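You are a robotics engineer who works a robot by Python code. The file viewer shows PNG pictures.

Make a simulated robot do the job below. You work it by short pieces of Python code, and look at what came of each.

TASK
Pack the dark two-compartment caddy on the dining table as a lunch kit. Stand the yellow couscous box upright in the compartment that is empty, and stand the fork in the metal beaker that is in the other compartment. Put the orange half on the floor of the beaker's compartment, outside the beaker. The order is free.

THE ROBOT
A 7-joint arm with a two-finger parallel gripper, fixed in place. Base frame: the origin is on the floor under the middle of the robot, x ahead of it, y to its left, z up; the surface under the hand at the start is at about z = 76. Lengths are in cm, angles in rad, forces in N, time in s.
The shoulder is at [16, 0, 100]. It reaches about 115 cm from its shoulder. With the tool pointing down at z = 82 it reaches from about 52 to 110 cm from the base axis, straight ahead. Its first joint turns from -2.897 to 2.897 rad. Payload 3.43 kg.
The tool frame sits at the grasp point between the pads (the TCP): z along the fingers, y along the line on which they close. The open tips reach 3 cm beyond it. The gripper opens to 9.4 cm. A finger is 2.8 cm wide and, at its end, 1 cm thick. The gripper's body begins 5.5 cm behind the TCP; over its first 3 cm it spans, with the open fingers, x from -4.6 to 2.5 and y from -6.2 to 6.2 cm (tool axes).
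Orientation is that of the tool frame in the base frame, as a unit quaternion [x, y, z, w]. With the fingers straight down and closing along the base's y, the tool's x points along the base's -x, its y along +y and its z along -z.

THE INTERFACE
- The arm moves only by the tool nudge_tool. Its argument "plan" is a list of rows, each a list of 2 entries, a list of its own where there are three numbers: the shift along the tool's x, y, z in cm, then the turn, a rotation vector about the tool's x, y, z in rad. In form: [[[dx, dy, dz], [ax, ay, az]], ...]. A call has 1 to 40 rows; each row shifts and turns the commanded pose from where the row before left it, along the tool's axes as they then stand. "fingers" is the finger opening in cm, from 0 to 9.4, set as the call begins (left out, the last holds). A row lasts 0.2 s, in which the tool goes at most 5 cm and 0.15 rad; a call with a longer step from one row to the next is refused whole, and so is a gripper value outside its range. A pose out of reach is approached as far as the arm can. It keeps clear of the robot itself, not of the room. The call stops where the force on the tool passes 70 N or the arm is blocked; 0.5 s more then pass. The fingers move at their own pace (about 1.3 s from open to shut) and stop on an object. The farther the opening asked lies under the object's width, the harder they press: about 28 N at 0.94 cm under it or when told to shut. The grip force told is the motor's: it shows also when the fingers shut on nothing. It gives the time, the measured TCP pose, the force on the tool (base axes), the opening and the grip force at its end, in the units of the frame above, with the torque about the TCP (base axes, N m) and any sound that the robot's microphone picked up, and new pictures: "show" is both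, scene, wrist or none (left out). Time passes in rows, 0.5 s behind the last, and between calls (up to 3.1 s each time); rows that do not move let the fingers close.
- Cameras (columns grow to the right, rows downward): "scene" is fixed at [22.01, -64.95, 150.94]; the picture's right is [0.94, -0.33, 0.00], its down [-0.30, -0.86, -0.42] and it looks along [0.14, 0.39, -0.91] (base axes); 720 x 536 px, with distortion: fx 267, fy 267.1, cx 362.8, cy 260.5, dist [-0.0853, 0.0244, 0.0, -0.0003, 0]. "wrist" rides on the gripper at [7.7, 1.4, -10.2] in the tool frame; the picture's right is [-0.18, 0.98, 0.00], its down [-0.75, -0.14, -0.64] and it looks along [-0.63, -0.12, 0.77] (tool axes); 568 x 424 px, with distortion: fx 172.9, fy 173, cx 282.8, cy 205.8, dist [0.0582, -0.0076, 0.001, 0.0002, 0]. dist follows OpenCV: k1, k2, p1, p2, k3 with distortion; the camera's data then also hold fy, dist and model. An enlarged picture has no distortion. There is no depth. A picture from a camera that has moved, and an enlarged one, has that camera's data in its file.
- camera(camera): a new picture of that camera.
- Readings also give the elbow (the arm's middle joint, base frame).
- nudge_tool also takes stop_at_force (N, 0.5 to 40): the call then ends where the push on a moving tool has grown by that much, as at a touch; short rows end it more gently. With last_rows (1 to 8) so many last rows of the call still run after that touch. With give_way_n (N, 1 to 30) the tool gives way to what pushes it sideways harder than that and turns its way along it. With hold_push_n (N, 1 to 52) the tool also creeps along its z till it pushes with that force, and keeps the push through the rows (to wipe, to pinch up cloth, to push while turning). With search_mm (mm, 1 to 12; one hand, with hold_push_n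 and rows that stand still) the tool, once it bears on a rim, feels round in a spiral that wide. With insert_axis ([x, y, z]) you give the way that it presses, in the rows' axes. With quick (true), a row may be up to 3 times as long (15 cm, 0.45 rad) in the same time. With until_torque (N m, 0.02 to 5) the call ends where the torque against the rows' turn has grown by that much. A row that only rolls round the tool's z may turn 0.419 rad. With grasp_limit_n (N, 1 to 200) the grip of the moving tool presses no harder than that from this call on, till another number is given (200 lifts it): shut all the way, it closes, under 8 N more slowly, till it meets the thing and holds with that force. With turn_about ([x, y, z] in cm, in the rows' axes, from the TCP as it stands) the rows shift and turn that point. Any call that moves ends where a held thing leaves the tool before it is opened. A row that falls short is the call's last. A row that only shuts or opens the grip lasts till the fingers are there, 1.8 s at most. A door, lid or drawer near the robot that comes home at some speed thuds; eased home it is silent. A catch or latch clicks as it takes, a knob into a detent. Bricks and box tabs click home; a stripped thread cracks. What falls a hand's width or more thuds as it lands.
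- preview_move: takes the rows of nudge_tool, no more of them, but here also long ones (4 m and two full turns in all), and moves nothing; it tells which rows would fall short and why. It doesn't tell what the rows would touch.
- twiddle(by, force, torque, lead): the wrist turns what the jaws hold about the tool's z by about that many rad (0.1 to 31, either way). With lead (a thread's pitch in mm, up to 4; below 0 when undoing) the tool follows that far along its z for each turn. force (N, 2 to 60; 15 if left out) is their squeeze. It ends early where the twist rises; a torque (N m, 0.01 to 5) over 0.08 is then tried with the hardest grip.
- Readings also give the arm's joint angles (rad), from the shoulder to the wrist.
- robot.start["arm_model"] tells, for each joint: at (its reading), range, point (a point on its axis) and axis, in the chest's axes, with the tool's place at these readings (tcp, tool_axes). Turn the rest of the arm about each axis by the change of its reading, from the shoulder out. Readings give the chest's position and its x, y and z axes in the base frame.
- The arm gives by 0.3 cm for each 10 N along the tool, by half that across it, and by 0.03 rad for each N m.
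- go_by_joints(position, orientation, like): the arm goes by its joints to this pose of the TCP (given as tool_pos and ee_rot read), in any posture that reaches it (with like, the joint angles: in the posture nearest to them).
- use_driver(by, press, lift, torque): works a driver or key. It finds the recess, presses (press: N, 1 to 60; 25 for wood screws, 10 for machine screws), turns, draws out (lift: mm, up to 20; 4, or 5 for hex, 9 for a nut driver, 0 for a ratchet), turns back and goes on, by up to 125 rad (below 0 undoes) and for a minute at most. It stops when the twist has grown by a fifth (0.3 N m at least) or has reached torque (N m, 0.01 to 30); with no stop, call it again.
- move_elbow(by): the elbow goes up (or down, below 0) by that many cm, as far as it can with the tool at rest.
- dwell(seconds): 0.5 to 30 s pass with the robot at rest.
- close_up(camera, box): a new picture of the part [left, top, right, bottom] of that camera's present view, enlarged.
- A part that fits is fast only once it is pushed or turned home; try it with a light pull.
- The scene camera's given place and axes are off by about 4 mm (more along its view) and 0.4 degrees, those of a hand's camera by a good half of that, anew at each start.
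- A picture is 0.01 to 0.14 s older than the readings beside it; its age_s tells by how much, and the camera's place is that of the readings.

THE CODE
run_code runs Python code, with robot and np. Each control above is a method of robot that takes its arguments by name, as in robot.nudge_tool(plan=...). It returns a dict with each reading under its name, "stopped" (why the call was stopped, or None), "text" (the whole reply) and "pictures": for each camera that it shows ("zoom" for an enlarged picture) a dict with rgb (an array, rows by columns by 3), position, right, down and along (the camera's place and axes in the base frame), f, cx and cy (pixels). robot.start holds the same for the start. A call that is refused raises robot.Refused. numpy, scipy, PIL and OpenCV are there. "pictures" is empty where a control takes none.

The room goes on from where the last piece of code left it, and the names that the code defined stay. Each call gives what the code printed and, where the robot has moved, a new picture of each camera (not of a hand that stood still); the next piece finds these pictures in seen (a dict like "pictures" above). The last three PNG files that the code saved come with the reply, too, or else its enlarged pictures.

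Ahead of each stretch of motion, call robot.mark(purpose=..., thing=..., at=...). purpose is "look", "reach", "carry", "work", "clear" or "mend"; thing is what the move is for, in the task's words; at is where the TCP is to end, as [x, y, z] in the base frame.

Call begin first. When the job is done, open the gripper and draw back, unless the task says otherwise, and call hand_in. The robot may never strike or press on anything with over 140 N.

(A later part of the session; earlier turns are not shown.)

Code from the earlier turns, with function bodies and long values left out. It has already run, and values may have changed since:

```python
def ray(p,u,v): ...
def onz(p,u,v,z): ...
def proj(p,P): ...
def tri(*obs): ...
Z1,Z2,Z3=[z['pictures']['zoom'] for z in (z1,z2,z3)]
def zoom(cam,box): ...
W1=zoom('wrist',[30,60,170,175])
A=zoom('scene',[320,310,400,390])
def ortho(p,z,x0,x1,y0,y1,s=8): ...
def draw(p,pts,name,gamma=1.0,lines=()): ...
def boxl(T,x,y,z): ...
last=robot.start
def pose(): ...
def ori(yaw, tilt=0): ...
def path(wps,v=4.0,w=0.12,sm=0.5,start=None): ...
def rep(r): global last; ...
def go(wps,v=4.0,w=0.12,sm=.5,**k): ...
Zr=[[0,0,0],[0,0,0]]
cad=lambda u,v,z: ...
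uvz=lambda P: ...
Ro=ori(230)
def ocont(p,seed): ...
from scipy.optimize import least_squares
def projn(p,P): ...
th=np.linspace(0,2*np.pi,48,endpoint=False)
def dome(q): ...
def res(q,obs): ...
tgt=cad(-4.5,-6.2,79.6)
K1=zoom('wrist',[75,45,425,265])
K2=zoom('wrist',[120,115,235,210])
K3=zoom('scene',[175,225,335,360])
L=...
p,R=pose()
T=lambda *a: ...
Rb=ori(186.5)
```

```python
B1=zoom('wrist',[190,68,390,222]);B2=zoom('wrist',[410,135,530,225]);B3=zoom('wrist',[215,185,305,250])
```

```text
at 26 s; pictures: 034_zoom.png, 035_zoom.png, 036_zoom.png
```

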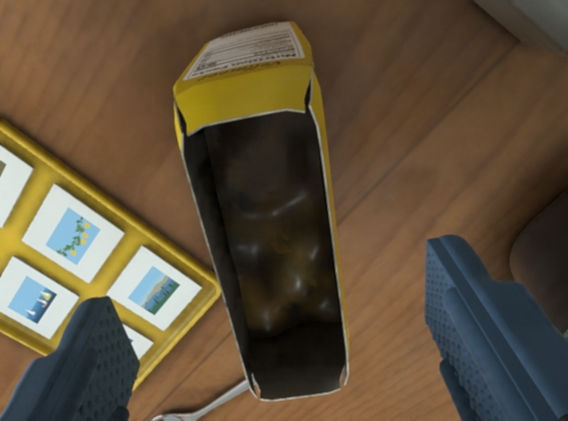

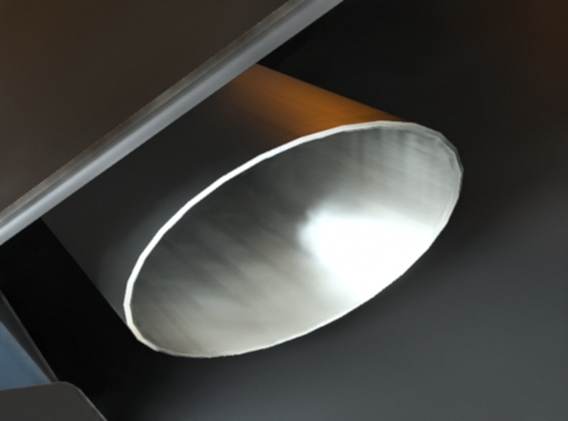

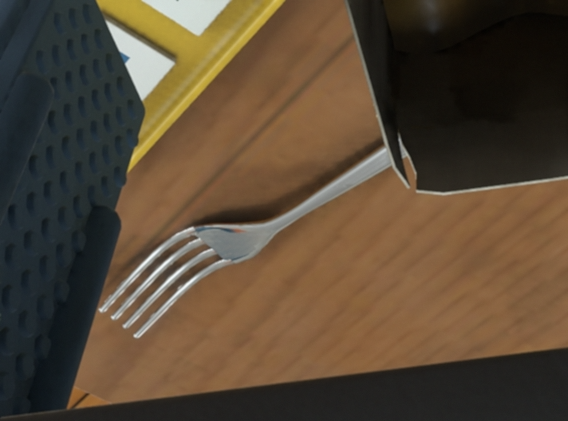

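```python
Ps=[]
for a,b in [((178,358),(311,110)),((400,217),(344,386)),((212,462),(184,138)),((441,312),(259,399)),((168,332),(313,66)),((199,229),(296,22))]:
    X,e=tri((Z2,*a),(B1,*b));print(X,e,onz(B1,*b,X[2]));Ps.append(onz(B1,*b,X[2]))
Ps=np.array(Ps);print(Ps[:4].mean(0),[np.degrees(np.arctan2(*(Ps[i+1]-Ps[i])[1::-1])) for i in (0,2)])
print(onz(B1,174,88,Ps[4][2]),onz(B1,207,43,75.9),onz(B1,296,22,75.9))
def circ(q,obs): return [np.linalg.norm(onz(p,u,v,q[2])[:2]-q[:2])-q[3] for p,u,v in obs]
ob=[(K2,*a) for a in [(117,195),(140,140),(200,116),(300,140),(380,210),(410,280),(385,342),(320,361),(230,340),(150,282)]]+[(B2,*a) for a in [(124,305),(160,225),(260,155),(385,121),(445,137),(463,175),(420,255),(300,335),(205,358),(145,345)]]
oa=[(A,*a) for a in [(220,240),(450,240),(335,120),(335,358)]]
for o in (ob,ob+oa):
    s=least_squares(circ,[23,-57,87.5,4],args=(o,));print(s.x,np.abs(s.fun).max())
print('tine a',tri((Z3,456,451),(W1,139,300),(B3,136,337)))
print('tine d',tri((Z3,441,484),(W1,108,282),(B3,101,312)))
print('neck',tri((Z3,326,358),(W1,161,212),(B3,275,226)))
```

```text
[ 10.89 -79.27  93.61] [0.01, 0.01] [ 10.9  -79.28  93.61]
[ 20.59 -78.04  93.48] [0.04, 0.04] [ 20.61 -78.08  93.48]
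[ 11.27 -82.6   93.81] [0.04, 0.04] [ 11.28 -82.63  93.81]
[ 21.01 -81.39  93.53] [0.03, 0.03] [ 21.02 -81.42  93.53]
[ 10.26 -78.99  91.05] [0.04, 0.04] [ 10.29 -79.02  91.05]
[ 10.22 -78.77  77.08] [0.06, 0.06] [ 10.26 -78.82  77.08]
[ 15.95 -80.35  93.61] [np.float64(7.0297196741573975), np.float64(7.116222806249293)]
[ 10.55 -83.15  91.05] [ 10.93 -83.6   75.9 ] [ 10.35 -78.76  75.9 ]
[ 23.41 -56.89  87.81   4.07] 0.07693929790677334
[ 23.31 -56.98  87.9    4.03] 0.33380877260923514
tine a (array([ 42.59, -94.77,  78.2 ]), [0.24, 0.21, 0.04])
tine d (array([ 40.96, -95.82,  78.18]), [0.27, 0.23, 0.05])
neck (array([ 37.59, -88.34,  77.21]), [0.25, 0.19, 0.09])
at 26 s; pictures: none, as the robot has not moved
```

```python
BK=np.array([23.35,-56.95,87.85])
Rb=ori(187.1)
robot.mark(purpose='reach',thing='yellow couscous box',at=[15.95,-80.42,90])
go([([15.95,-80.42,90],Rb)],v=2,fingers=7.5)
if np.linalg.norm(last['ft_force'])<3:
    rep(robot.nudge_tool(plan=[Zr]*2,fingers=0,grasp_limit_n=18))
```

```text
t: 27.5 | tool_pos: [15.69, -80.16, 90.11] | ee_rot: [-0.057, 0.998, -0.002, -0.001] | ft_force: [-0.4, 0.1, -0.2] | torque: [-0.01, 0.01, 0.01] | width: 7.45 | finger_force: 0.2 | joint angles: [1.475, 0.853, -0.18, 1.265, 0.157, 1.037, -1.789] |  | stopped: None
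t: 29.1 | tool_pos: [15.75, -80.26, 90.13] | ee_rot: [-0.058, 0.998, 0.0, -0.001] | ft_force: [1.2, -0.4, 0.6] | mean force: [0.34, -0.34, 0.21] | torque: [0.03, 0.01, -0.03] | width: 5.18 | finger_force: 16.3 | joint angles: [1.475, 0.853, -0.18, 1.264, 0.155, 1.038, -1.791] |  | stopped: None
['mean force: [0.34, -0.34, 0.21]']
at 29 s; pictures: scene, wrist
```

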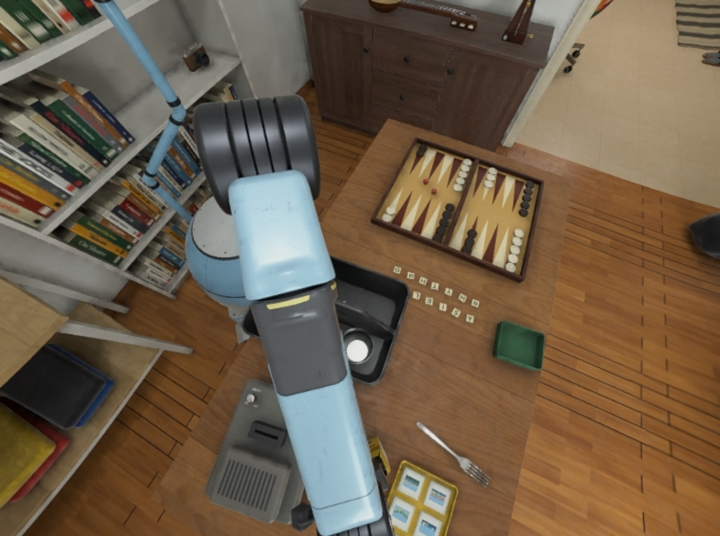

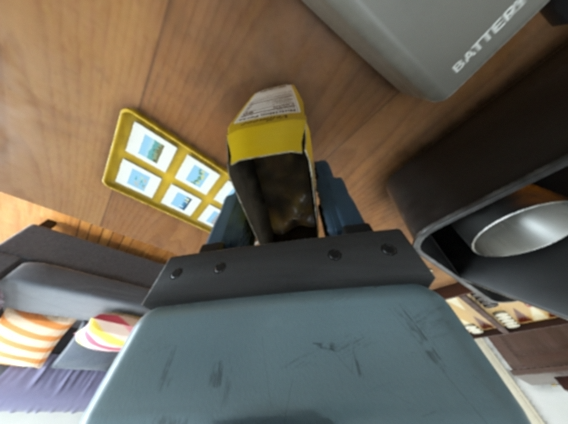

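```python
Wb0=seen['wrist']
Rc=ori(140)
tgt=cad(3,6.5,90.4)
wps=[([15.8,-80.2,99],None),([17.5,-71,113.5],ori(172)),(cad(3,-3,115),ori(143)),(cad(3,6.5,114.5),Rc),(cad(3,6.5,106),Rc)]
rows,Pr,Rr=path(wps,v=3.2,sm=.6);print(np.array([uvz(p) for p in Pr])[-10:])
print(robot.preview_move(plan=path(wps+[(tgt,Rc)])[0])['text'])
robot.mark(purpose='carry',thing='yellow couscous box',at=tgt.tolist())
go(wps,v=3.2,sm=.6);print(uvz(pose()[0]))
```

```text
[[  6.74  -8.61 114.51]
 [  5.05  -6.06 114.73]
 [  3.62  -3.43 114.89]
 [  3.05  -0.54 114.86]
 [  3.     2.5  114.7 ]
 [  3.     5.19 114.18]
 [  3.     6.37 112.23]
 [  3.     6.5  109.28]
 [  3.     6.5  107.07]
 [  3.     6.5  106.  ]]
every row is in reach
t: 34.1 | tool_pos: [25.64, -43.18, 105.79] | ee_rot: [0.339, 0.941, -0.001, 0.001] | ft_force: [0.3, 0.0, -5.3] | torque: [0.0, 0.01, 0.01] | width: 5.18 | finger_force: 16.8 | joint angles: [1.049, 0.042, -0.312, 2.176, 0.016, 0.923, -0.677] |  | stopped: None
[  2.84   6.32 105.79]
at 34 s; pictures: scene, wrist
```

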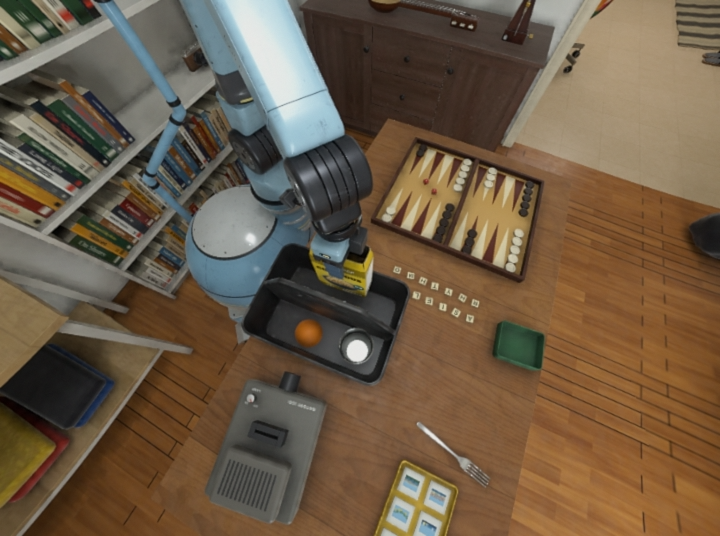

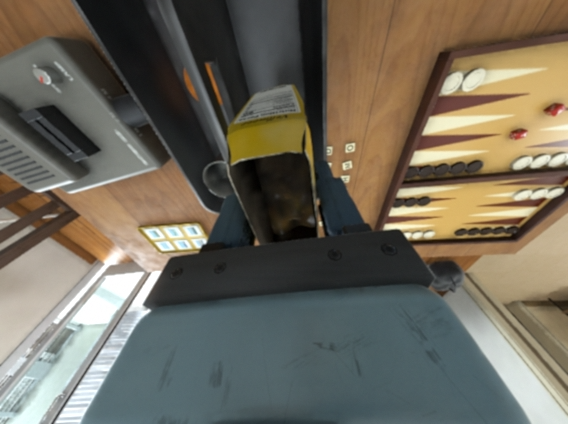

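```python
K4=zoom('wrist',[120,0,360,180])
L=[(cad(-17.6,12.7,87.4),cad(17.6,12.7,87.4)),(cad(-10,0,96.4),cad(10,0,96.4)),(cad(-15.7,.5,76.3),cad(15.7,.5,76.3)),(cad(-15.7,10.7,76.3),cad(15.7,10.7,76.3))]
draw(K4,[],'k4.png',.6,L)
K5=zoom('scene',[270,190,420,340]);draw(K5,[],'k5.png',.6,L)
```

```text
at 34 s; pictures: k4.png, k5.png
```

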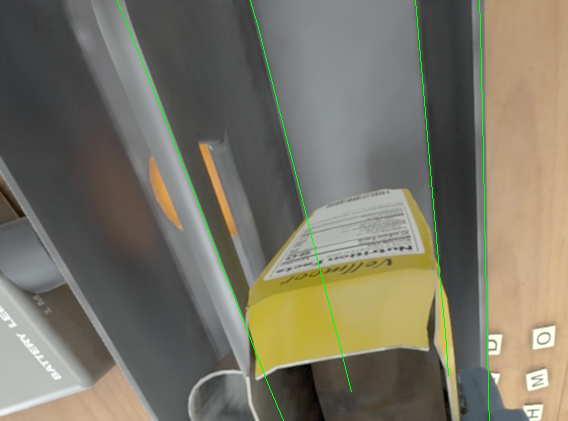

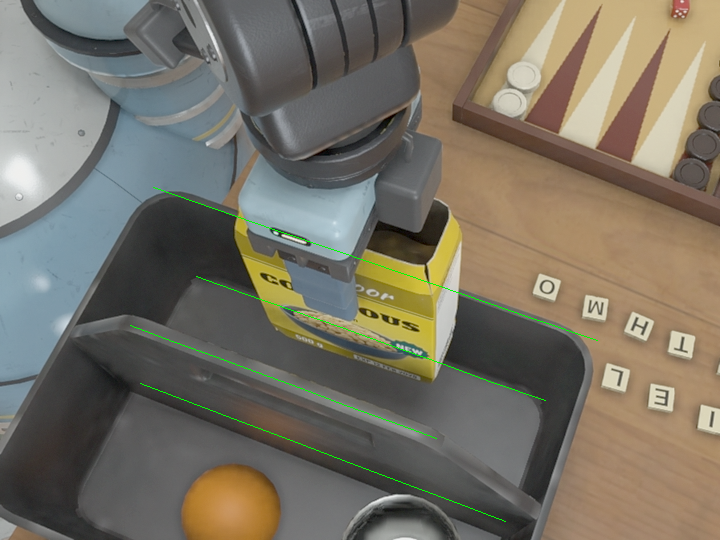

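```python
go([(cad(3,6.5,93),Rc)],v=2.2)
print(uvz(pose()[0]))
if np.linalg.norm(np.array(last['ft_force'])-[0,0,-5.2])<2.5:
    go([(cad(3,6.5,89.9),Rc)],v=.35,stop_at_force=5.5)
    print(uvz(pose()[0]))
```

```text
t: 36.2 | tool_pos: [25.76, -43.03, 93.05] | ee_rot: [0.344, 0.939, 0.003, 0.0] | ft_force: [0.3, 0.4, -5.6] | torque: [-0.01, -0.02, 0.01] | width: 5.18 | finger_force: 16.6 | joint angles: [1.075, 0.237, -0.304, 2.307, 0.129, 0.614, -0.777] |  | stopped: None
[ 2.83  6.52 93.05]
t: 38.7 | tool_pos: [25.98, -43.24, 90.55] | ee_rot: [0.344, 0.939, -0.003, 0.0] | ft_force: [-0.3, -1.0, -5.1] | torque: [-0.03, 0.02, 0.0] | width: 5.18 | finger_force: 16.6 | joint angles: [1.084, 0.286, -0.291, 2.321, 0.154, 0.548, -0.794] |  | stopped: stopped in row 10: the force on the tool changed by as much as was asked; the commanded pose now lies on the row's line, as far along as the tool got
["stopped in row 10: the force on the tool changed by as much as was asked; the commanded pose now lies on the row's line, as far along as the tool got"]
[ 3.14  6.5  90.55]
at 39 s; pictures: scene, wrist
```

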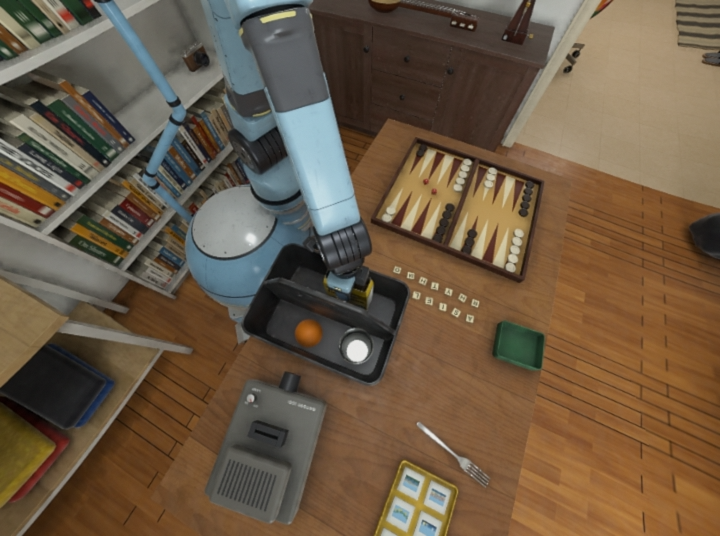

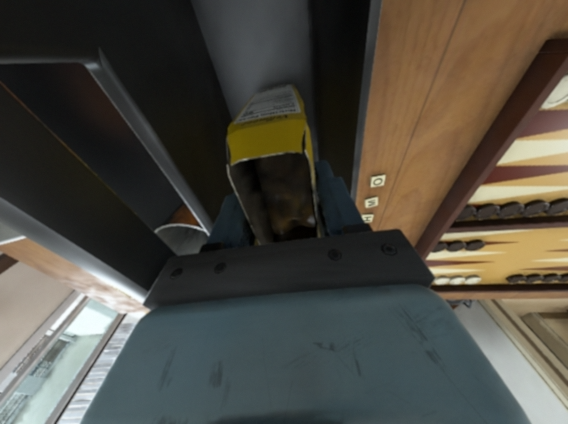

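```python
F=np.array([.517,-.856,0]);E=np.array([31.75,-78.55,0])
Rf=ori(121.1,-30)
g=E+4.2*F+[0,0,79.3];print(g)
p0=pose()[0]
wps=[([28,-52,104],ori(136,-5)),(g+[0,1.5,17],Rf),(g+[0,0,6.5],Rf)]
Rk=ori(130,47);hk=np.array([np.cos(np.radians(130)),np.sin(np.radians(130)),0])
endp=BK*[1,1,0]-5.2*hk+[0,0,93]
print(robot.preview_move(plan=path([(p0+[0,0,10],Rc)]+wps+[(g,Rf),(g+[0,0,15],Rf),(endp-5*hk+[0,0,14],Rk),(endp,Rk)],v=8,w=.3,sm=0)[0])['text'])
robot.mark(purpose='clear',thing='yellow couscous box',at=(p0+[0,0,10]).tolist())
rep(robot.nudge_tool(plan=[Zr],fingers=7.0))
go([(p0+[0,0,10],Rc)],v=2.6)
robot.mark(purpose='reach',thing='fork',at=g.tolist())
go(wps,fingers=4.0,sm=.8)
```

```text
[ 33.92 -82.15  79.3 ]
every row is in reach
t: 39.5 | tool_pos: [25.91, -43.39, 90.64] | ee_rot: [0.344, 0.939, -0.003, 0.0] | ft_force: [0.1, 0.5, 0.4] | mean force: [0.24, -0.19, -1.69] | torque: [0.06, 0.02, 0.02] | width: 6.98 | finger_force: 0.1 | joint angles: [1.084, 0.288, -0.291, 2.318, 0.155, 0.55, -0.796] |  | stopped: None
['mean force: [0.24, -0.19, -1.69]']
t: 41.2 | tool_pos: [26.13, -43.09, 100.43] | ee_rot: [0.339, 0.941, -0.001, 0.0] | ft_force: [-0.6, 0.1, 0.1] | torque: [0.0, 0.02, 0.02] | width: 6.98 | finger_force: 0.0 | joint angles: [1.03, 0.113, -0.332, 2.241, 0.049, 0.791, -0.7] |  | stopped: None
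t: 44.7 | tool_pos: [33.86, -82.29, 85.89] | ee_rot: [0.476, 0.841, -0.127, 0.225] | ft_force: [-0.4, 1.2, -0.3] | torque: [0.01, 0.01, -0.03] | width: 4.0 | finger_force: 0.0 | joint angles: [1.346, 0.822, -0.086, 1.504, 0.658, 0.396, -0.916] |  | stopped: None
at 45 s; pictures: scene, wrist
```

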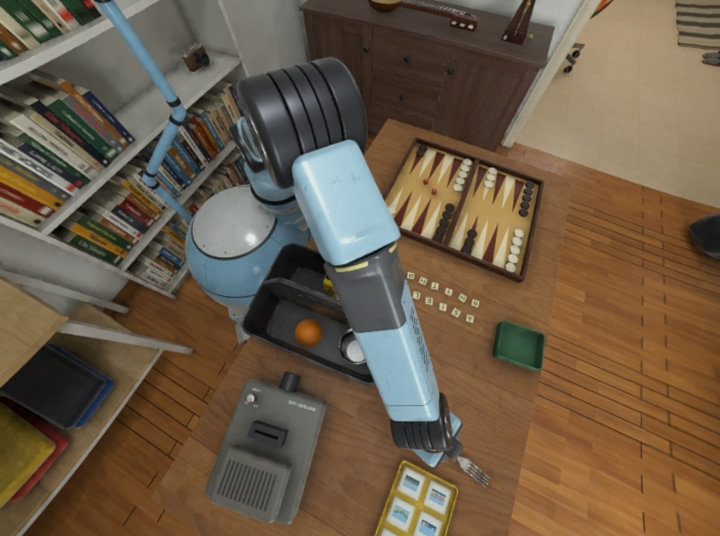

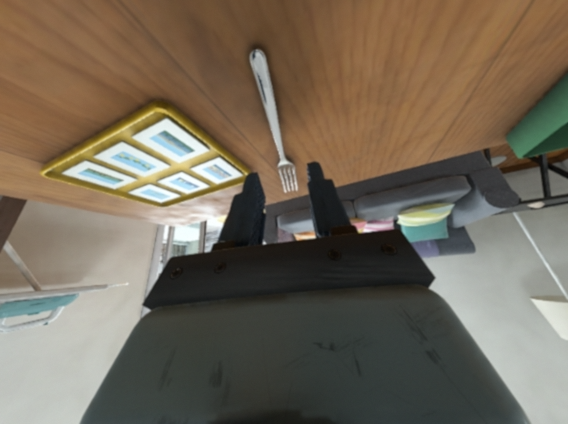

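```python
F1=zoom('wrist',[200,38,350,205]);F2=zoom('wrist',[225,40,305,125]);F3=zoom('wrist',[235,145,335,220])
```

```text
at 45 s; pictures: 053_zoom.png, 054_zoom.png, 055_zoom.png
```

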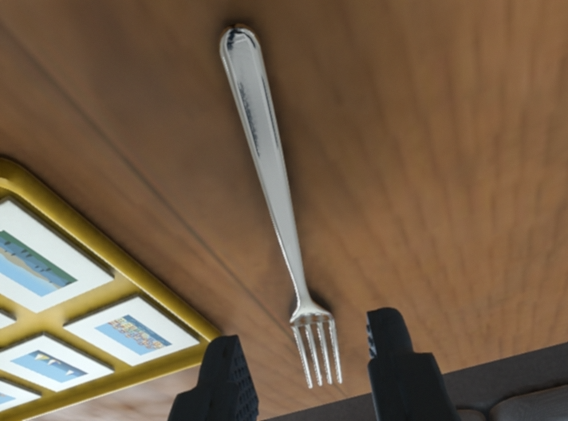

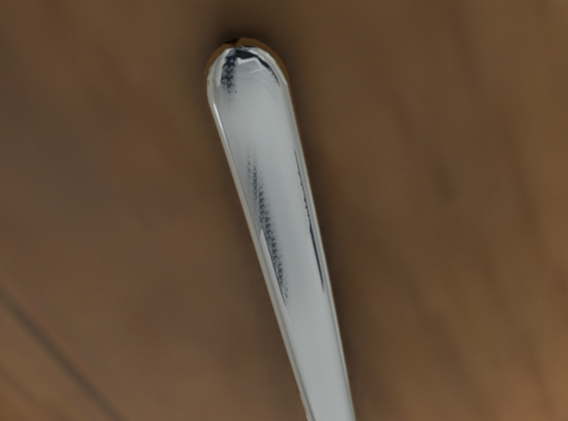

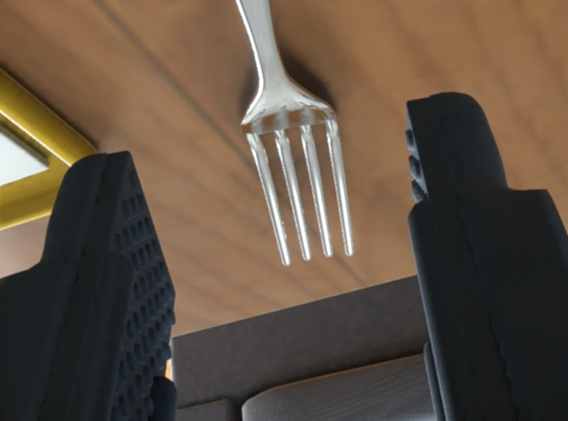

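```python
print('end',tri((Z3,173,218),(W1,211,86),(F2,241,37)))
print('end',tri((W1,211,86),(F2,241,37)))
print('tine a',tri((Z3,456,451),(W1,139,300),(B3,136,337),(F3,350,255)),tri((B3,136,337),(F3,350,255)))
print('tine d',tri((Z3,441,484),(W1,108,282),(B3,101,312),(F3,286,265)),tri((B3,101,312),(F3,286,265)))
print('neck',tri((B3,275,226),(F3,272,72)))
for z in (76.2,76.6,77):
    print(z,[onz(F1,*a,z).round(2).tolist() for a in [(237,25),(254,100),(276,200),(300,290)]])
print('w',np.linalg.norm(onz(F2,208,90,76.3)-onz(F2,287,78,76.3)),np.linalg.norm(onz(F2,305,410,76.6)-onz(F2,353,402,76.6)))
# fingertip corners in tool frame
p,R=pose()
def ontool(pic,u,v,y):
    o,d=ray(pic,u,v);o=R.inv().apply(o-p);d=R.inv().apply(d);return o+d*(y-o[1])/d[1]
print([ontool(F3,*a,-2.0) for a in [(130,152),(174,288),(174,320)]])
```

```text
end (array([ 31.56, -78.62,  76.53]), [0.19, 0.27, 0.26])
end (array([ 31.66, -79.36,  75.6 ]), [0.15, 0.15])
tine a (array([ 42.44, -94.78,  78.32]), [0.13, 0.36, 0.1, 0.36]) (array([ 41.9 , -94.46,  78.73]), [0.08, 0.08])
tine d (array([ 40.79, -95.81,  78.32]), [0.14, 0.4, 0.11, 0.38]) (array([ 40.27, -95.47,  78.73]), [0.09, 0.09])
neck (array([ 36.96, -88.07,  77.77]), [0.1, 0.1])
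76.2 [[31.45, -79.0, 76.2], [32.44, -80.79, 76.2], [34.34, -84.27, 76.2], [37.34, -89.33, 76.2]]
76.6 [[31.38, -78.79, 76.6], [32.35, -80.54, 76.6], [34.19, -83.92, 76.6], [37.11, -88.85, 76.6]]
77 [[31.31, -78.59, 77.0], [32.25, -80.29, 77.0], [34.05, -83.58, 77.0], [36.89, -88.37, 77.0]]
w 1.1259904616940901 0.9536357337242891
[array([ 1.07, -2.  ,  2.63]), array([-1.53, -2.  ,  2.71]), array([-1.72, -2.  ,  2.1 ])]
at 45 s; pictures: none, as the robot has not moved
```

```python
g=np.array([33.45,-82.5,79.1])
robot.mark(purpose='reach',thing='fork',at=g.tolist())
rows=path([(g-[0,0,.15],Rf)],v=.42)[0]
rep(robot.nudge_tool(plan=rows,stop_at_force=3))
```

```text
t: 49.1 | tool_pos: [33.5, -82.34, 79.26] | ee_rot: [0.476, 0.841, -0.127, 0.225] | ft_force: [0.0, 0.0, 1.1] | torque: [0.03, -0.03, 0.02] | width: 3.99 | finger_force: 0.0 | joint angles: [1.405, 0.908, -0.003, 1.504, 0.677, 0.302, -0.983] |  | stopped: stopped in row 19: the force on the tool changed by as much as was asked; the commanded pose now lies on the row's line, as far along as the tool got
["stopped in row 19: the force on the tool changed by as much as was asked; the commanded pose now lies on the row's line, as far along as the tool got"]
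at 49 s; pictures: scene, wrist
```

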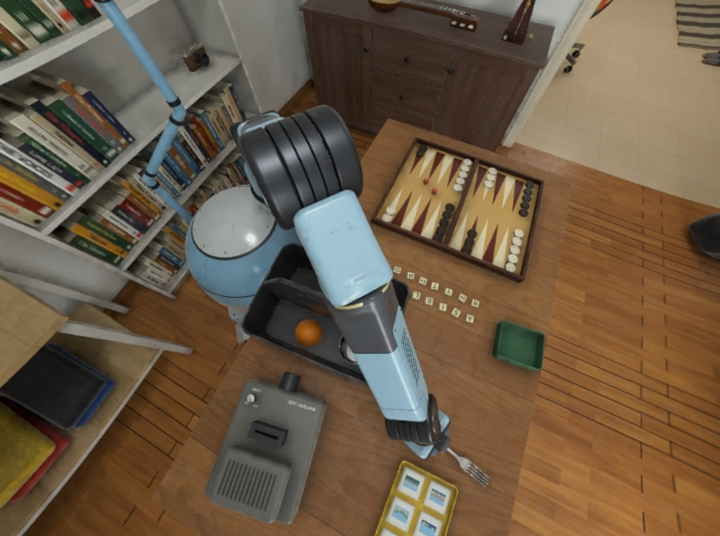

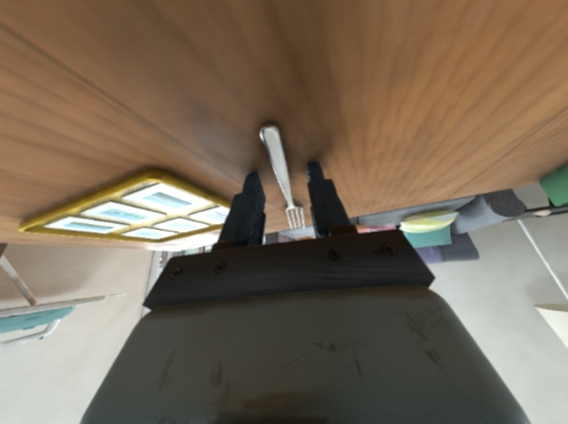

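```python
F4=zoom('wrist',[220,115,350,235])
rep(robot.nudge_tool(plan=[Zr]*2,fingers=0,grasp_limit_n=30))
F5=zoom('wrist',[220,115,350,235])
```

```text
t: 50.4 | tool_pos: [33.52, -82.29, 79.25] | ee_rot: [0.476, 0.841, -0.127, 0.225] | ft_force: [-0.7, -0.1, 1.0] | mean force: [0.17, -0.15, 0.77] | torque: [0.02, 0.02, 0.01] | width: 0.88 | finger_force: 28.0 | joint angles: [1.405, 0.908, -0.005, 1.503, 0.677, 0.302, -0.983] |  | stopped: None
['mean force: [0.17, -0.15, 0.77]']
at 50 s; pictures: scene, wrist, 058_zoom.png, 060_zoom.png
```

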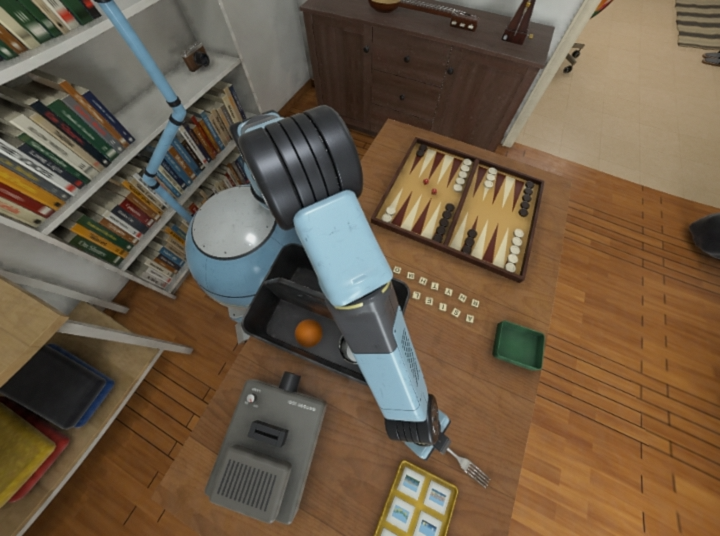

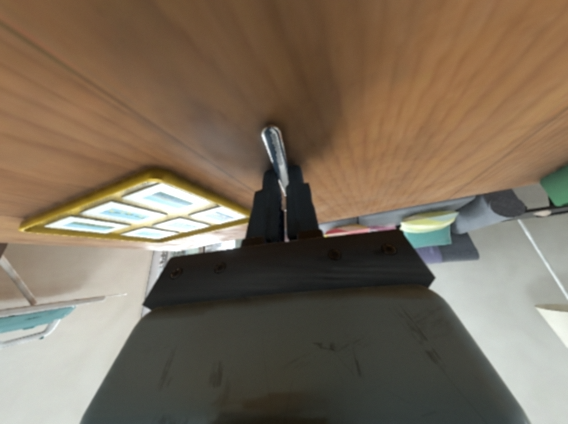

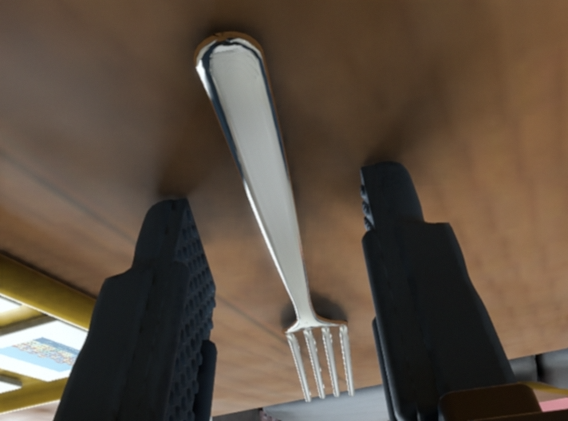

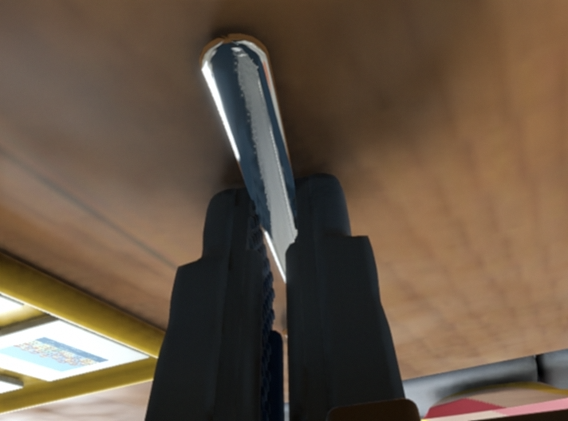

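```python
Z3b=zoom('scene',[400,365,530,500]);F6=zoom('wrist',[220,115,350,235])
pg,Rg=pose()
```

```text
at 50 s; pictures: 062_zoom.png, 063_zoom.png
```

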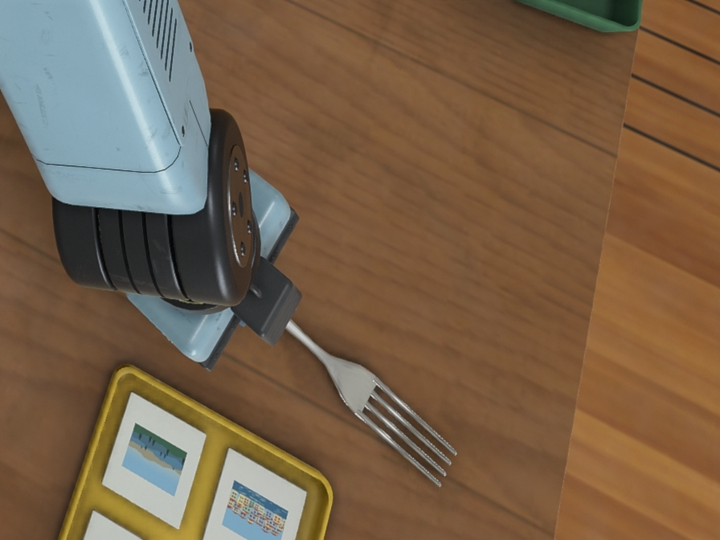

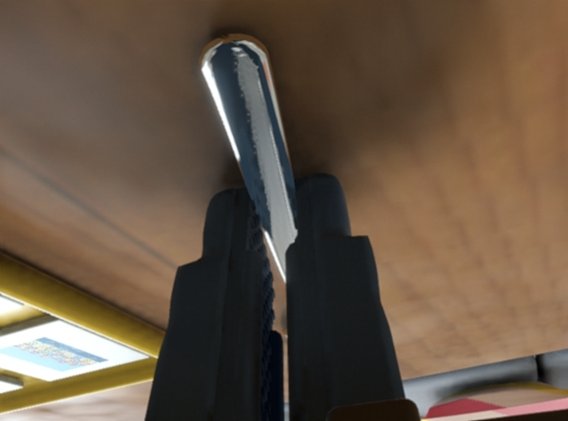

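```python
tipT=Rg.inv().apply(np.array([41.45,-95.3,78.35])-pg);endT=Rg.inv().apply(np.array([31.5,-78.8,76.4])-pg);print(tipT,endT)
Rk=ori(130,46)
c=Rk.apply(tipT-endT);print('lean',np.degrees(np.arctan2(c@hk,-c[2])))
at=lambda tip,R:np.array(tip)-R.apply(tipT)
B0=BK*[1,1,0]
pre=at(B0-.7*hk+[0,0,91.5],Rk);fin=at(B0+1.4*hk+[0,0,76.7],Rk);print(pre,fin)
wps=[(pg+[.2,-.4,8],Rf),([32,-78,101],ori(124,5)),(pre+[0,0,1.5]-4*hk,ori(129,40)),(pre,Rk)]
rows,Pr,Rr=path(wps,v=2.8,w=.1,sm=1)
print(np.array([uvz(p+r.apply(tipT)) for p,r in zip(Pr,Rr)]))
pv=robot.preview_move(plan=path(wps+[(fin,Rk)])[0])['text'];print(pv)
if 'every row' in pv:
    robot.mark(purpose='carry',thing='fork',at=fin.tolist())
    rep(robot.nudge_tool(plan=rows))
    F7=zoom('wrist',[220,115,350,235])
```

```text
[-12.75   0.1    8.38] [4.92 0.06 0.46]
lean -19.841751624673172
[ 21.91 -55.38 106.5 ] [ 20.56 -53.77  91.7 ]
[[ 48.45 -23.44  78.35]
 [ 48.5  -23.46  79.29]
 [ 48.59 -23.49  81.21]
 [ 48.65 -23.48  83.71]
 [ 48.47 -23.32  85.7 ]
 [ 47.92 -22.94  86.98]
 [ 47.05 -22.39  87.85]
 [ 46.   -21.77  88.63]
 [ 44.8  -21.1   89.43]
 [ 43.41 -20.36  90.26]
 [ 41.65 -19.45  90.96]
 [ 39.33 -18.25  91.36]
 [ 36.54 -16.82  91.53]
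 [ 33.54 -15.3   91.64]
 [ 30.46 -13.77  91.8 ]
 [ 27.32 -12.22  92.02]
 [ 24.14 -10.68  92.31]
 [ 20.92  -9.17  92.62]
 [ 17.64  -7.79  92.75]
 [ 14.28  -6.7   92.39]
 [ 11.83  -6.09  91.82]
 [ 10.63  -5.82  91.5 ]]
every row is in reach
t: 55.2 | tool_pos: [21.85, -55.55, 106.54] | ee_rot: [0.388, 0.835, 0.165, -0.354] | ft_force: [0.0, -0.6, 0.0] | torque: [-0.01, 0.02, 0.01] | width: 0.88 | finger_force: 28.2 | joint angles: [0.97, 0.585, -0.545, 1.604, -0.173, 1.682, -0.628] |  | stopped: None
at 55 s; pictures: scene, wrist, 066_zoom.png
```

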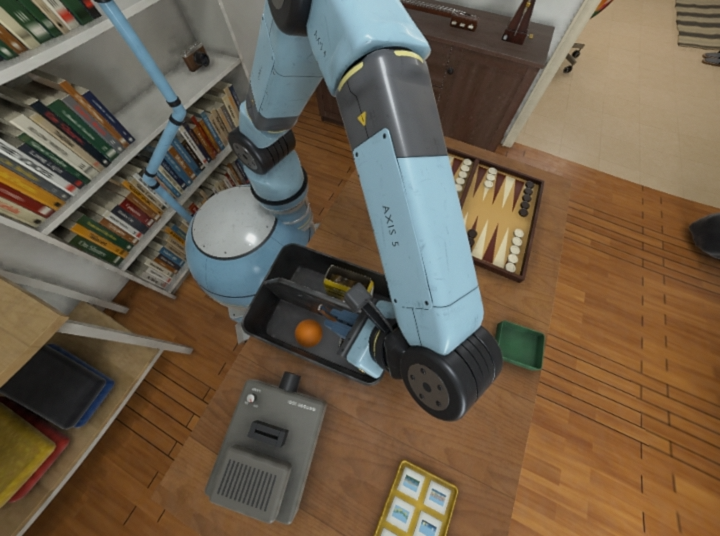

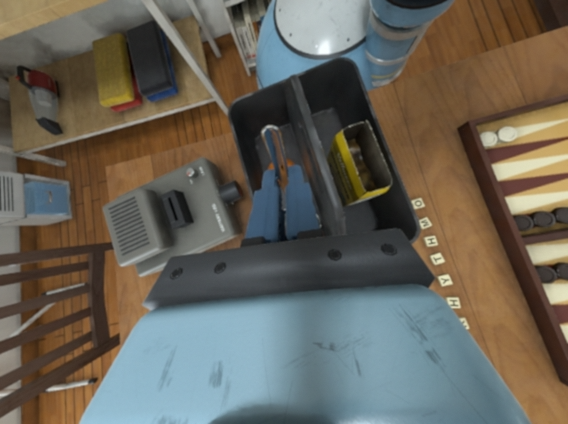

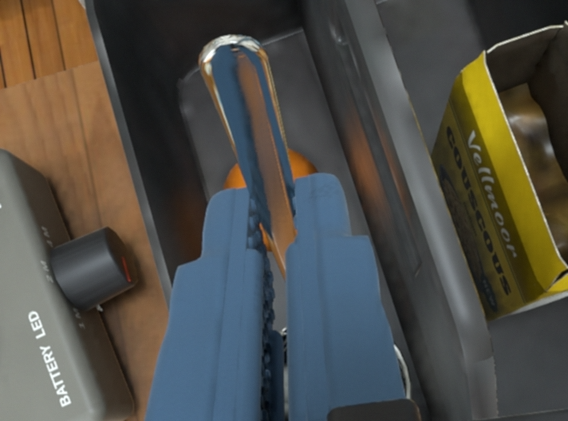

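```python
fin=at(B0-1.6*hk+[0,0,76.7],Rk)
robot.mark(purpose='carry',thing='fork',at=fin.tolist())
go([(at(B0-1.6*hk+[0,0,87.5],Rk),Rk),(fin-[0,0,.6],Rk)],v=.5,sm=2,stop_at_force=2)
p,R=pose();print(p+R.apply(tipT),BK)
F8=zoom('wrist',[220,115,350,235])
```

```text
t: 62.2 | tool_pos: [22.25, -56.02, 91.79] | ee_rot: [0.388, 0.835, 0.165, -0.353] | ft_force: [-0.3, -0.9, -0.6] | torque: [-0.01, -0.03, 0.01] | width: 0.88 | finger_force: 27.9 | joint angles: [1.0, 0.763, -0.496, 1.677, -0.099, 1.452, -0.578] |  | stopped: stopped in row 32: the force on the tool changed by as much as was asked; the commanded pose now lies on the row's line, as far along as the tool got
["stopped in row 32: the force on the tool changed by as much as was asked; the commanded pose now lies on the row's line, as far along as the tool got"]
[ 24.19 -58.13  76.8 ] [ 23.35 -56.95  87.85]
at 62 s; pictures: scene, wrist, 069_zoom.png
```

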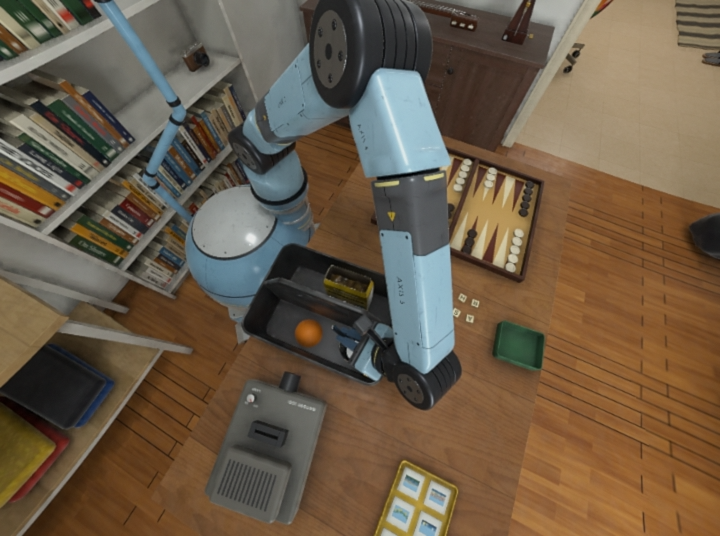

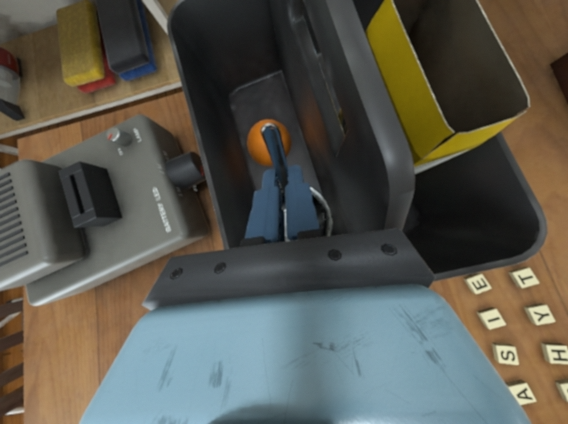

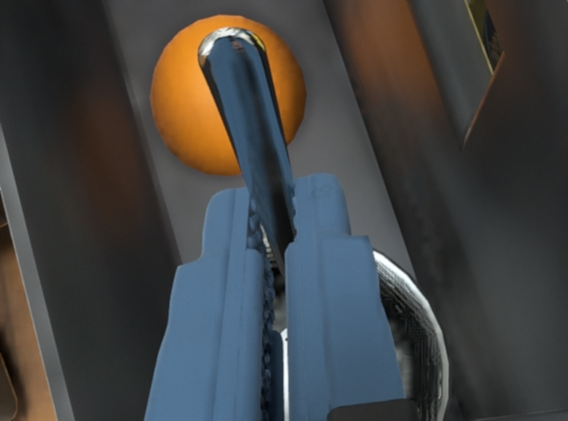

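```python
p,R=pose();zb=R.apply([0,0,-1])
endp=p+7*zb+[11,-3,14]
robot.mark(purpose='clear',thing='fork',at=endp.tolist())
rep(robot.nudge_tool(plan=[Zr],fingers=4.0))
F9=zoom('wrist',[200,95,370,245])
go([(p+7*zb,Rk),(endp,ori(135,30))],v=3,sm=.7)
E1=zoom('scene',[230,230,430,400]);E2=zoom('wrist',[150,40,400,240])
```

```text
t: 63.0 | tool_pos: [22.26, -55.91, 91.83] | ee_rot: [0.389, 0.834, 0.165, -0.354] | ft_force: [-1.2, -0.1, 0.3] | mean force: [-0.25, 0.01, -0.24] | torque: [-0.02, 0.01, 0.07] | width: 3.97 | finger_force: 0.0 | joint angles: [0.998, 0.761, -0.496, 1.677, -0.099, 1.454, -0.576] |  | stopped: None
['mean force: [-0.25, 0.01, -0.24]']
t: 65.7 | tool_pos: [36.65, -63.0, 110.47] | ee_rot: [0.369, 0.892, 0.1, -0.241] | ft_force: [0.4, 0.1, 0.4] | torque: [-0.01, 0.0, 0.01] | width: 3.97 | finger_force: 0.1 | joint angles: [0.935, 0.651, -0.443, 1.272, -0.012, 1.723, -0.572] |  | stopped: None
at 66 s; pictures: scene, wrist, 072_zoom.png, 074_zoom.png, 075_zoom.png
```

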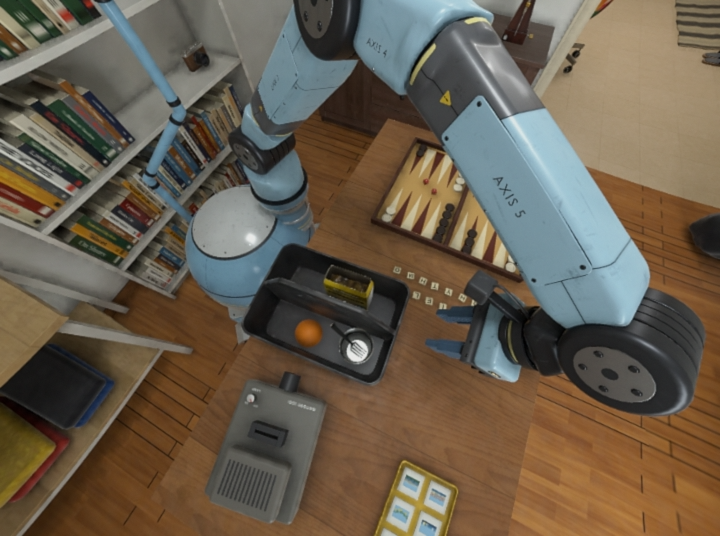

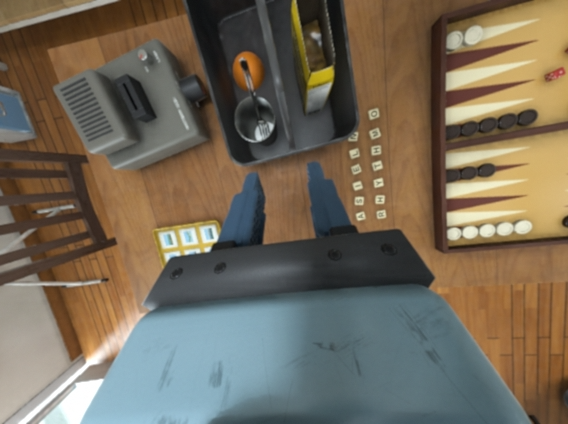

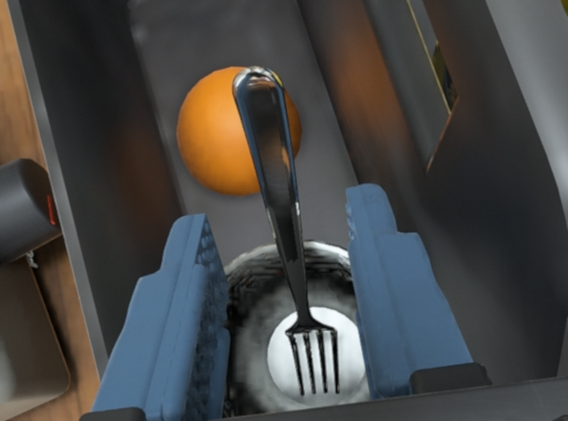

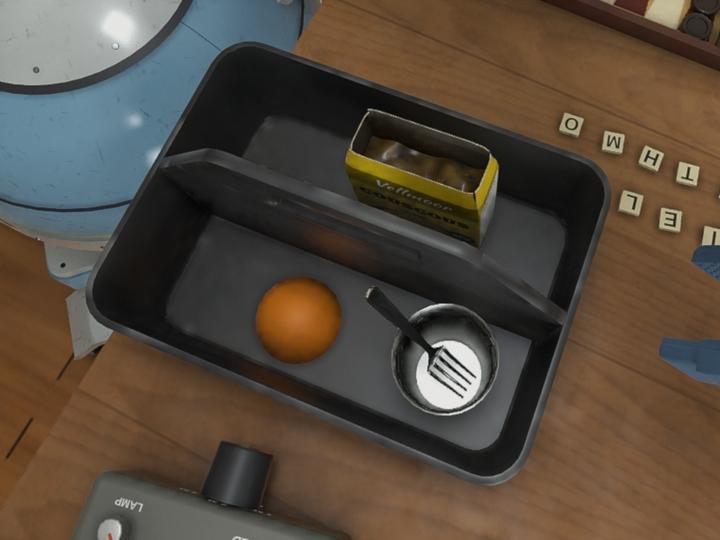

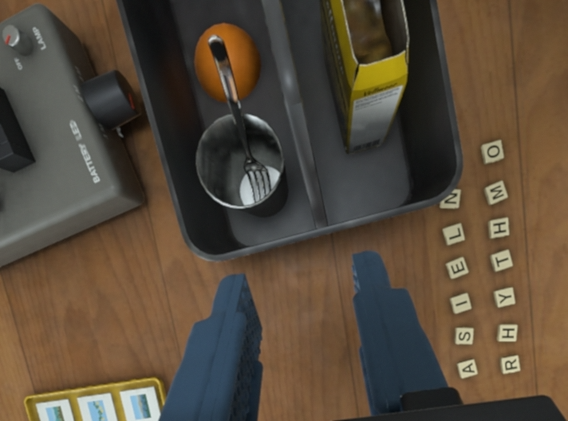

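Request:
hand_in()

```text
Handed in.
```

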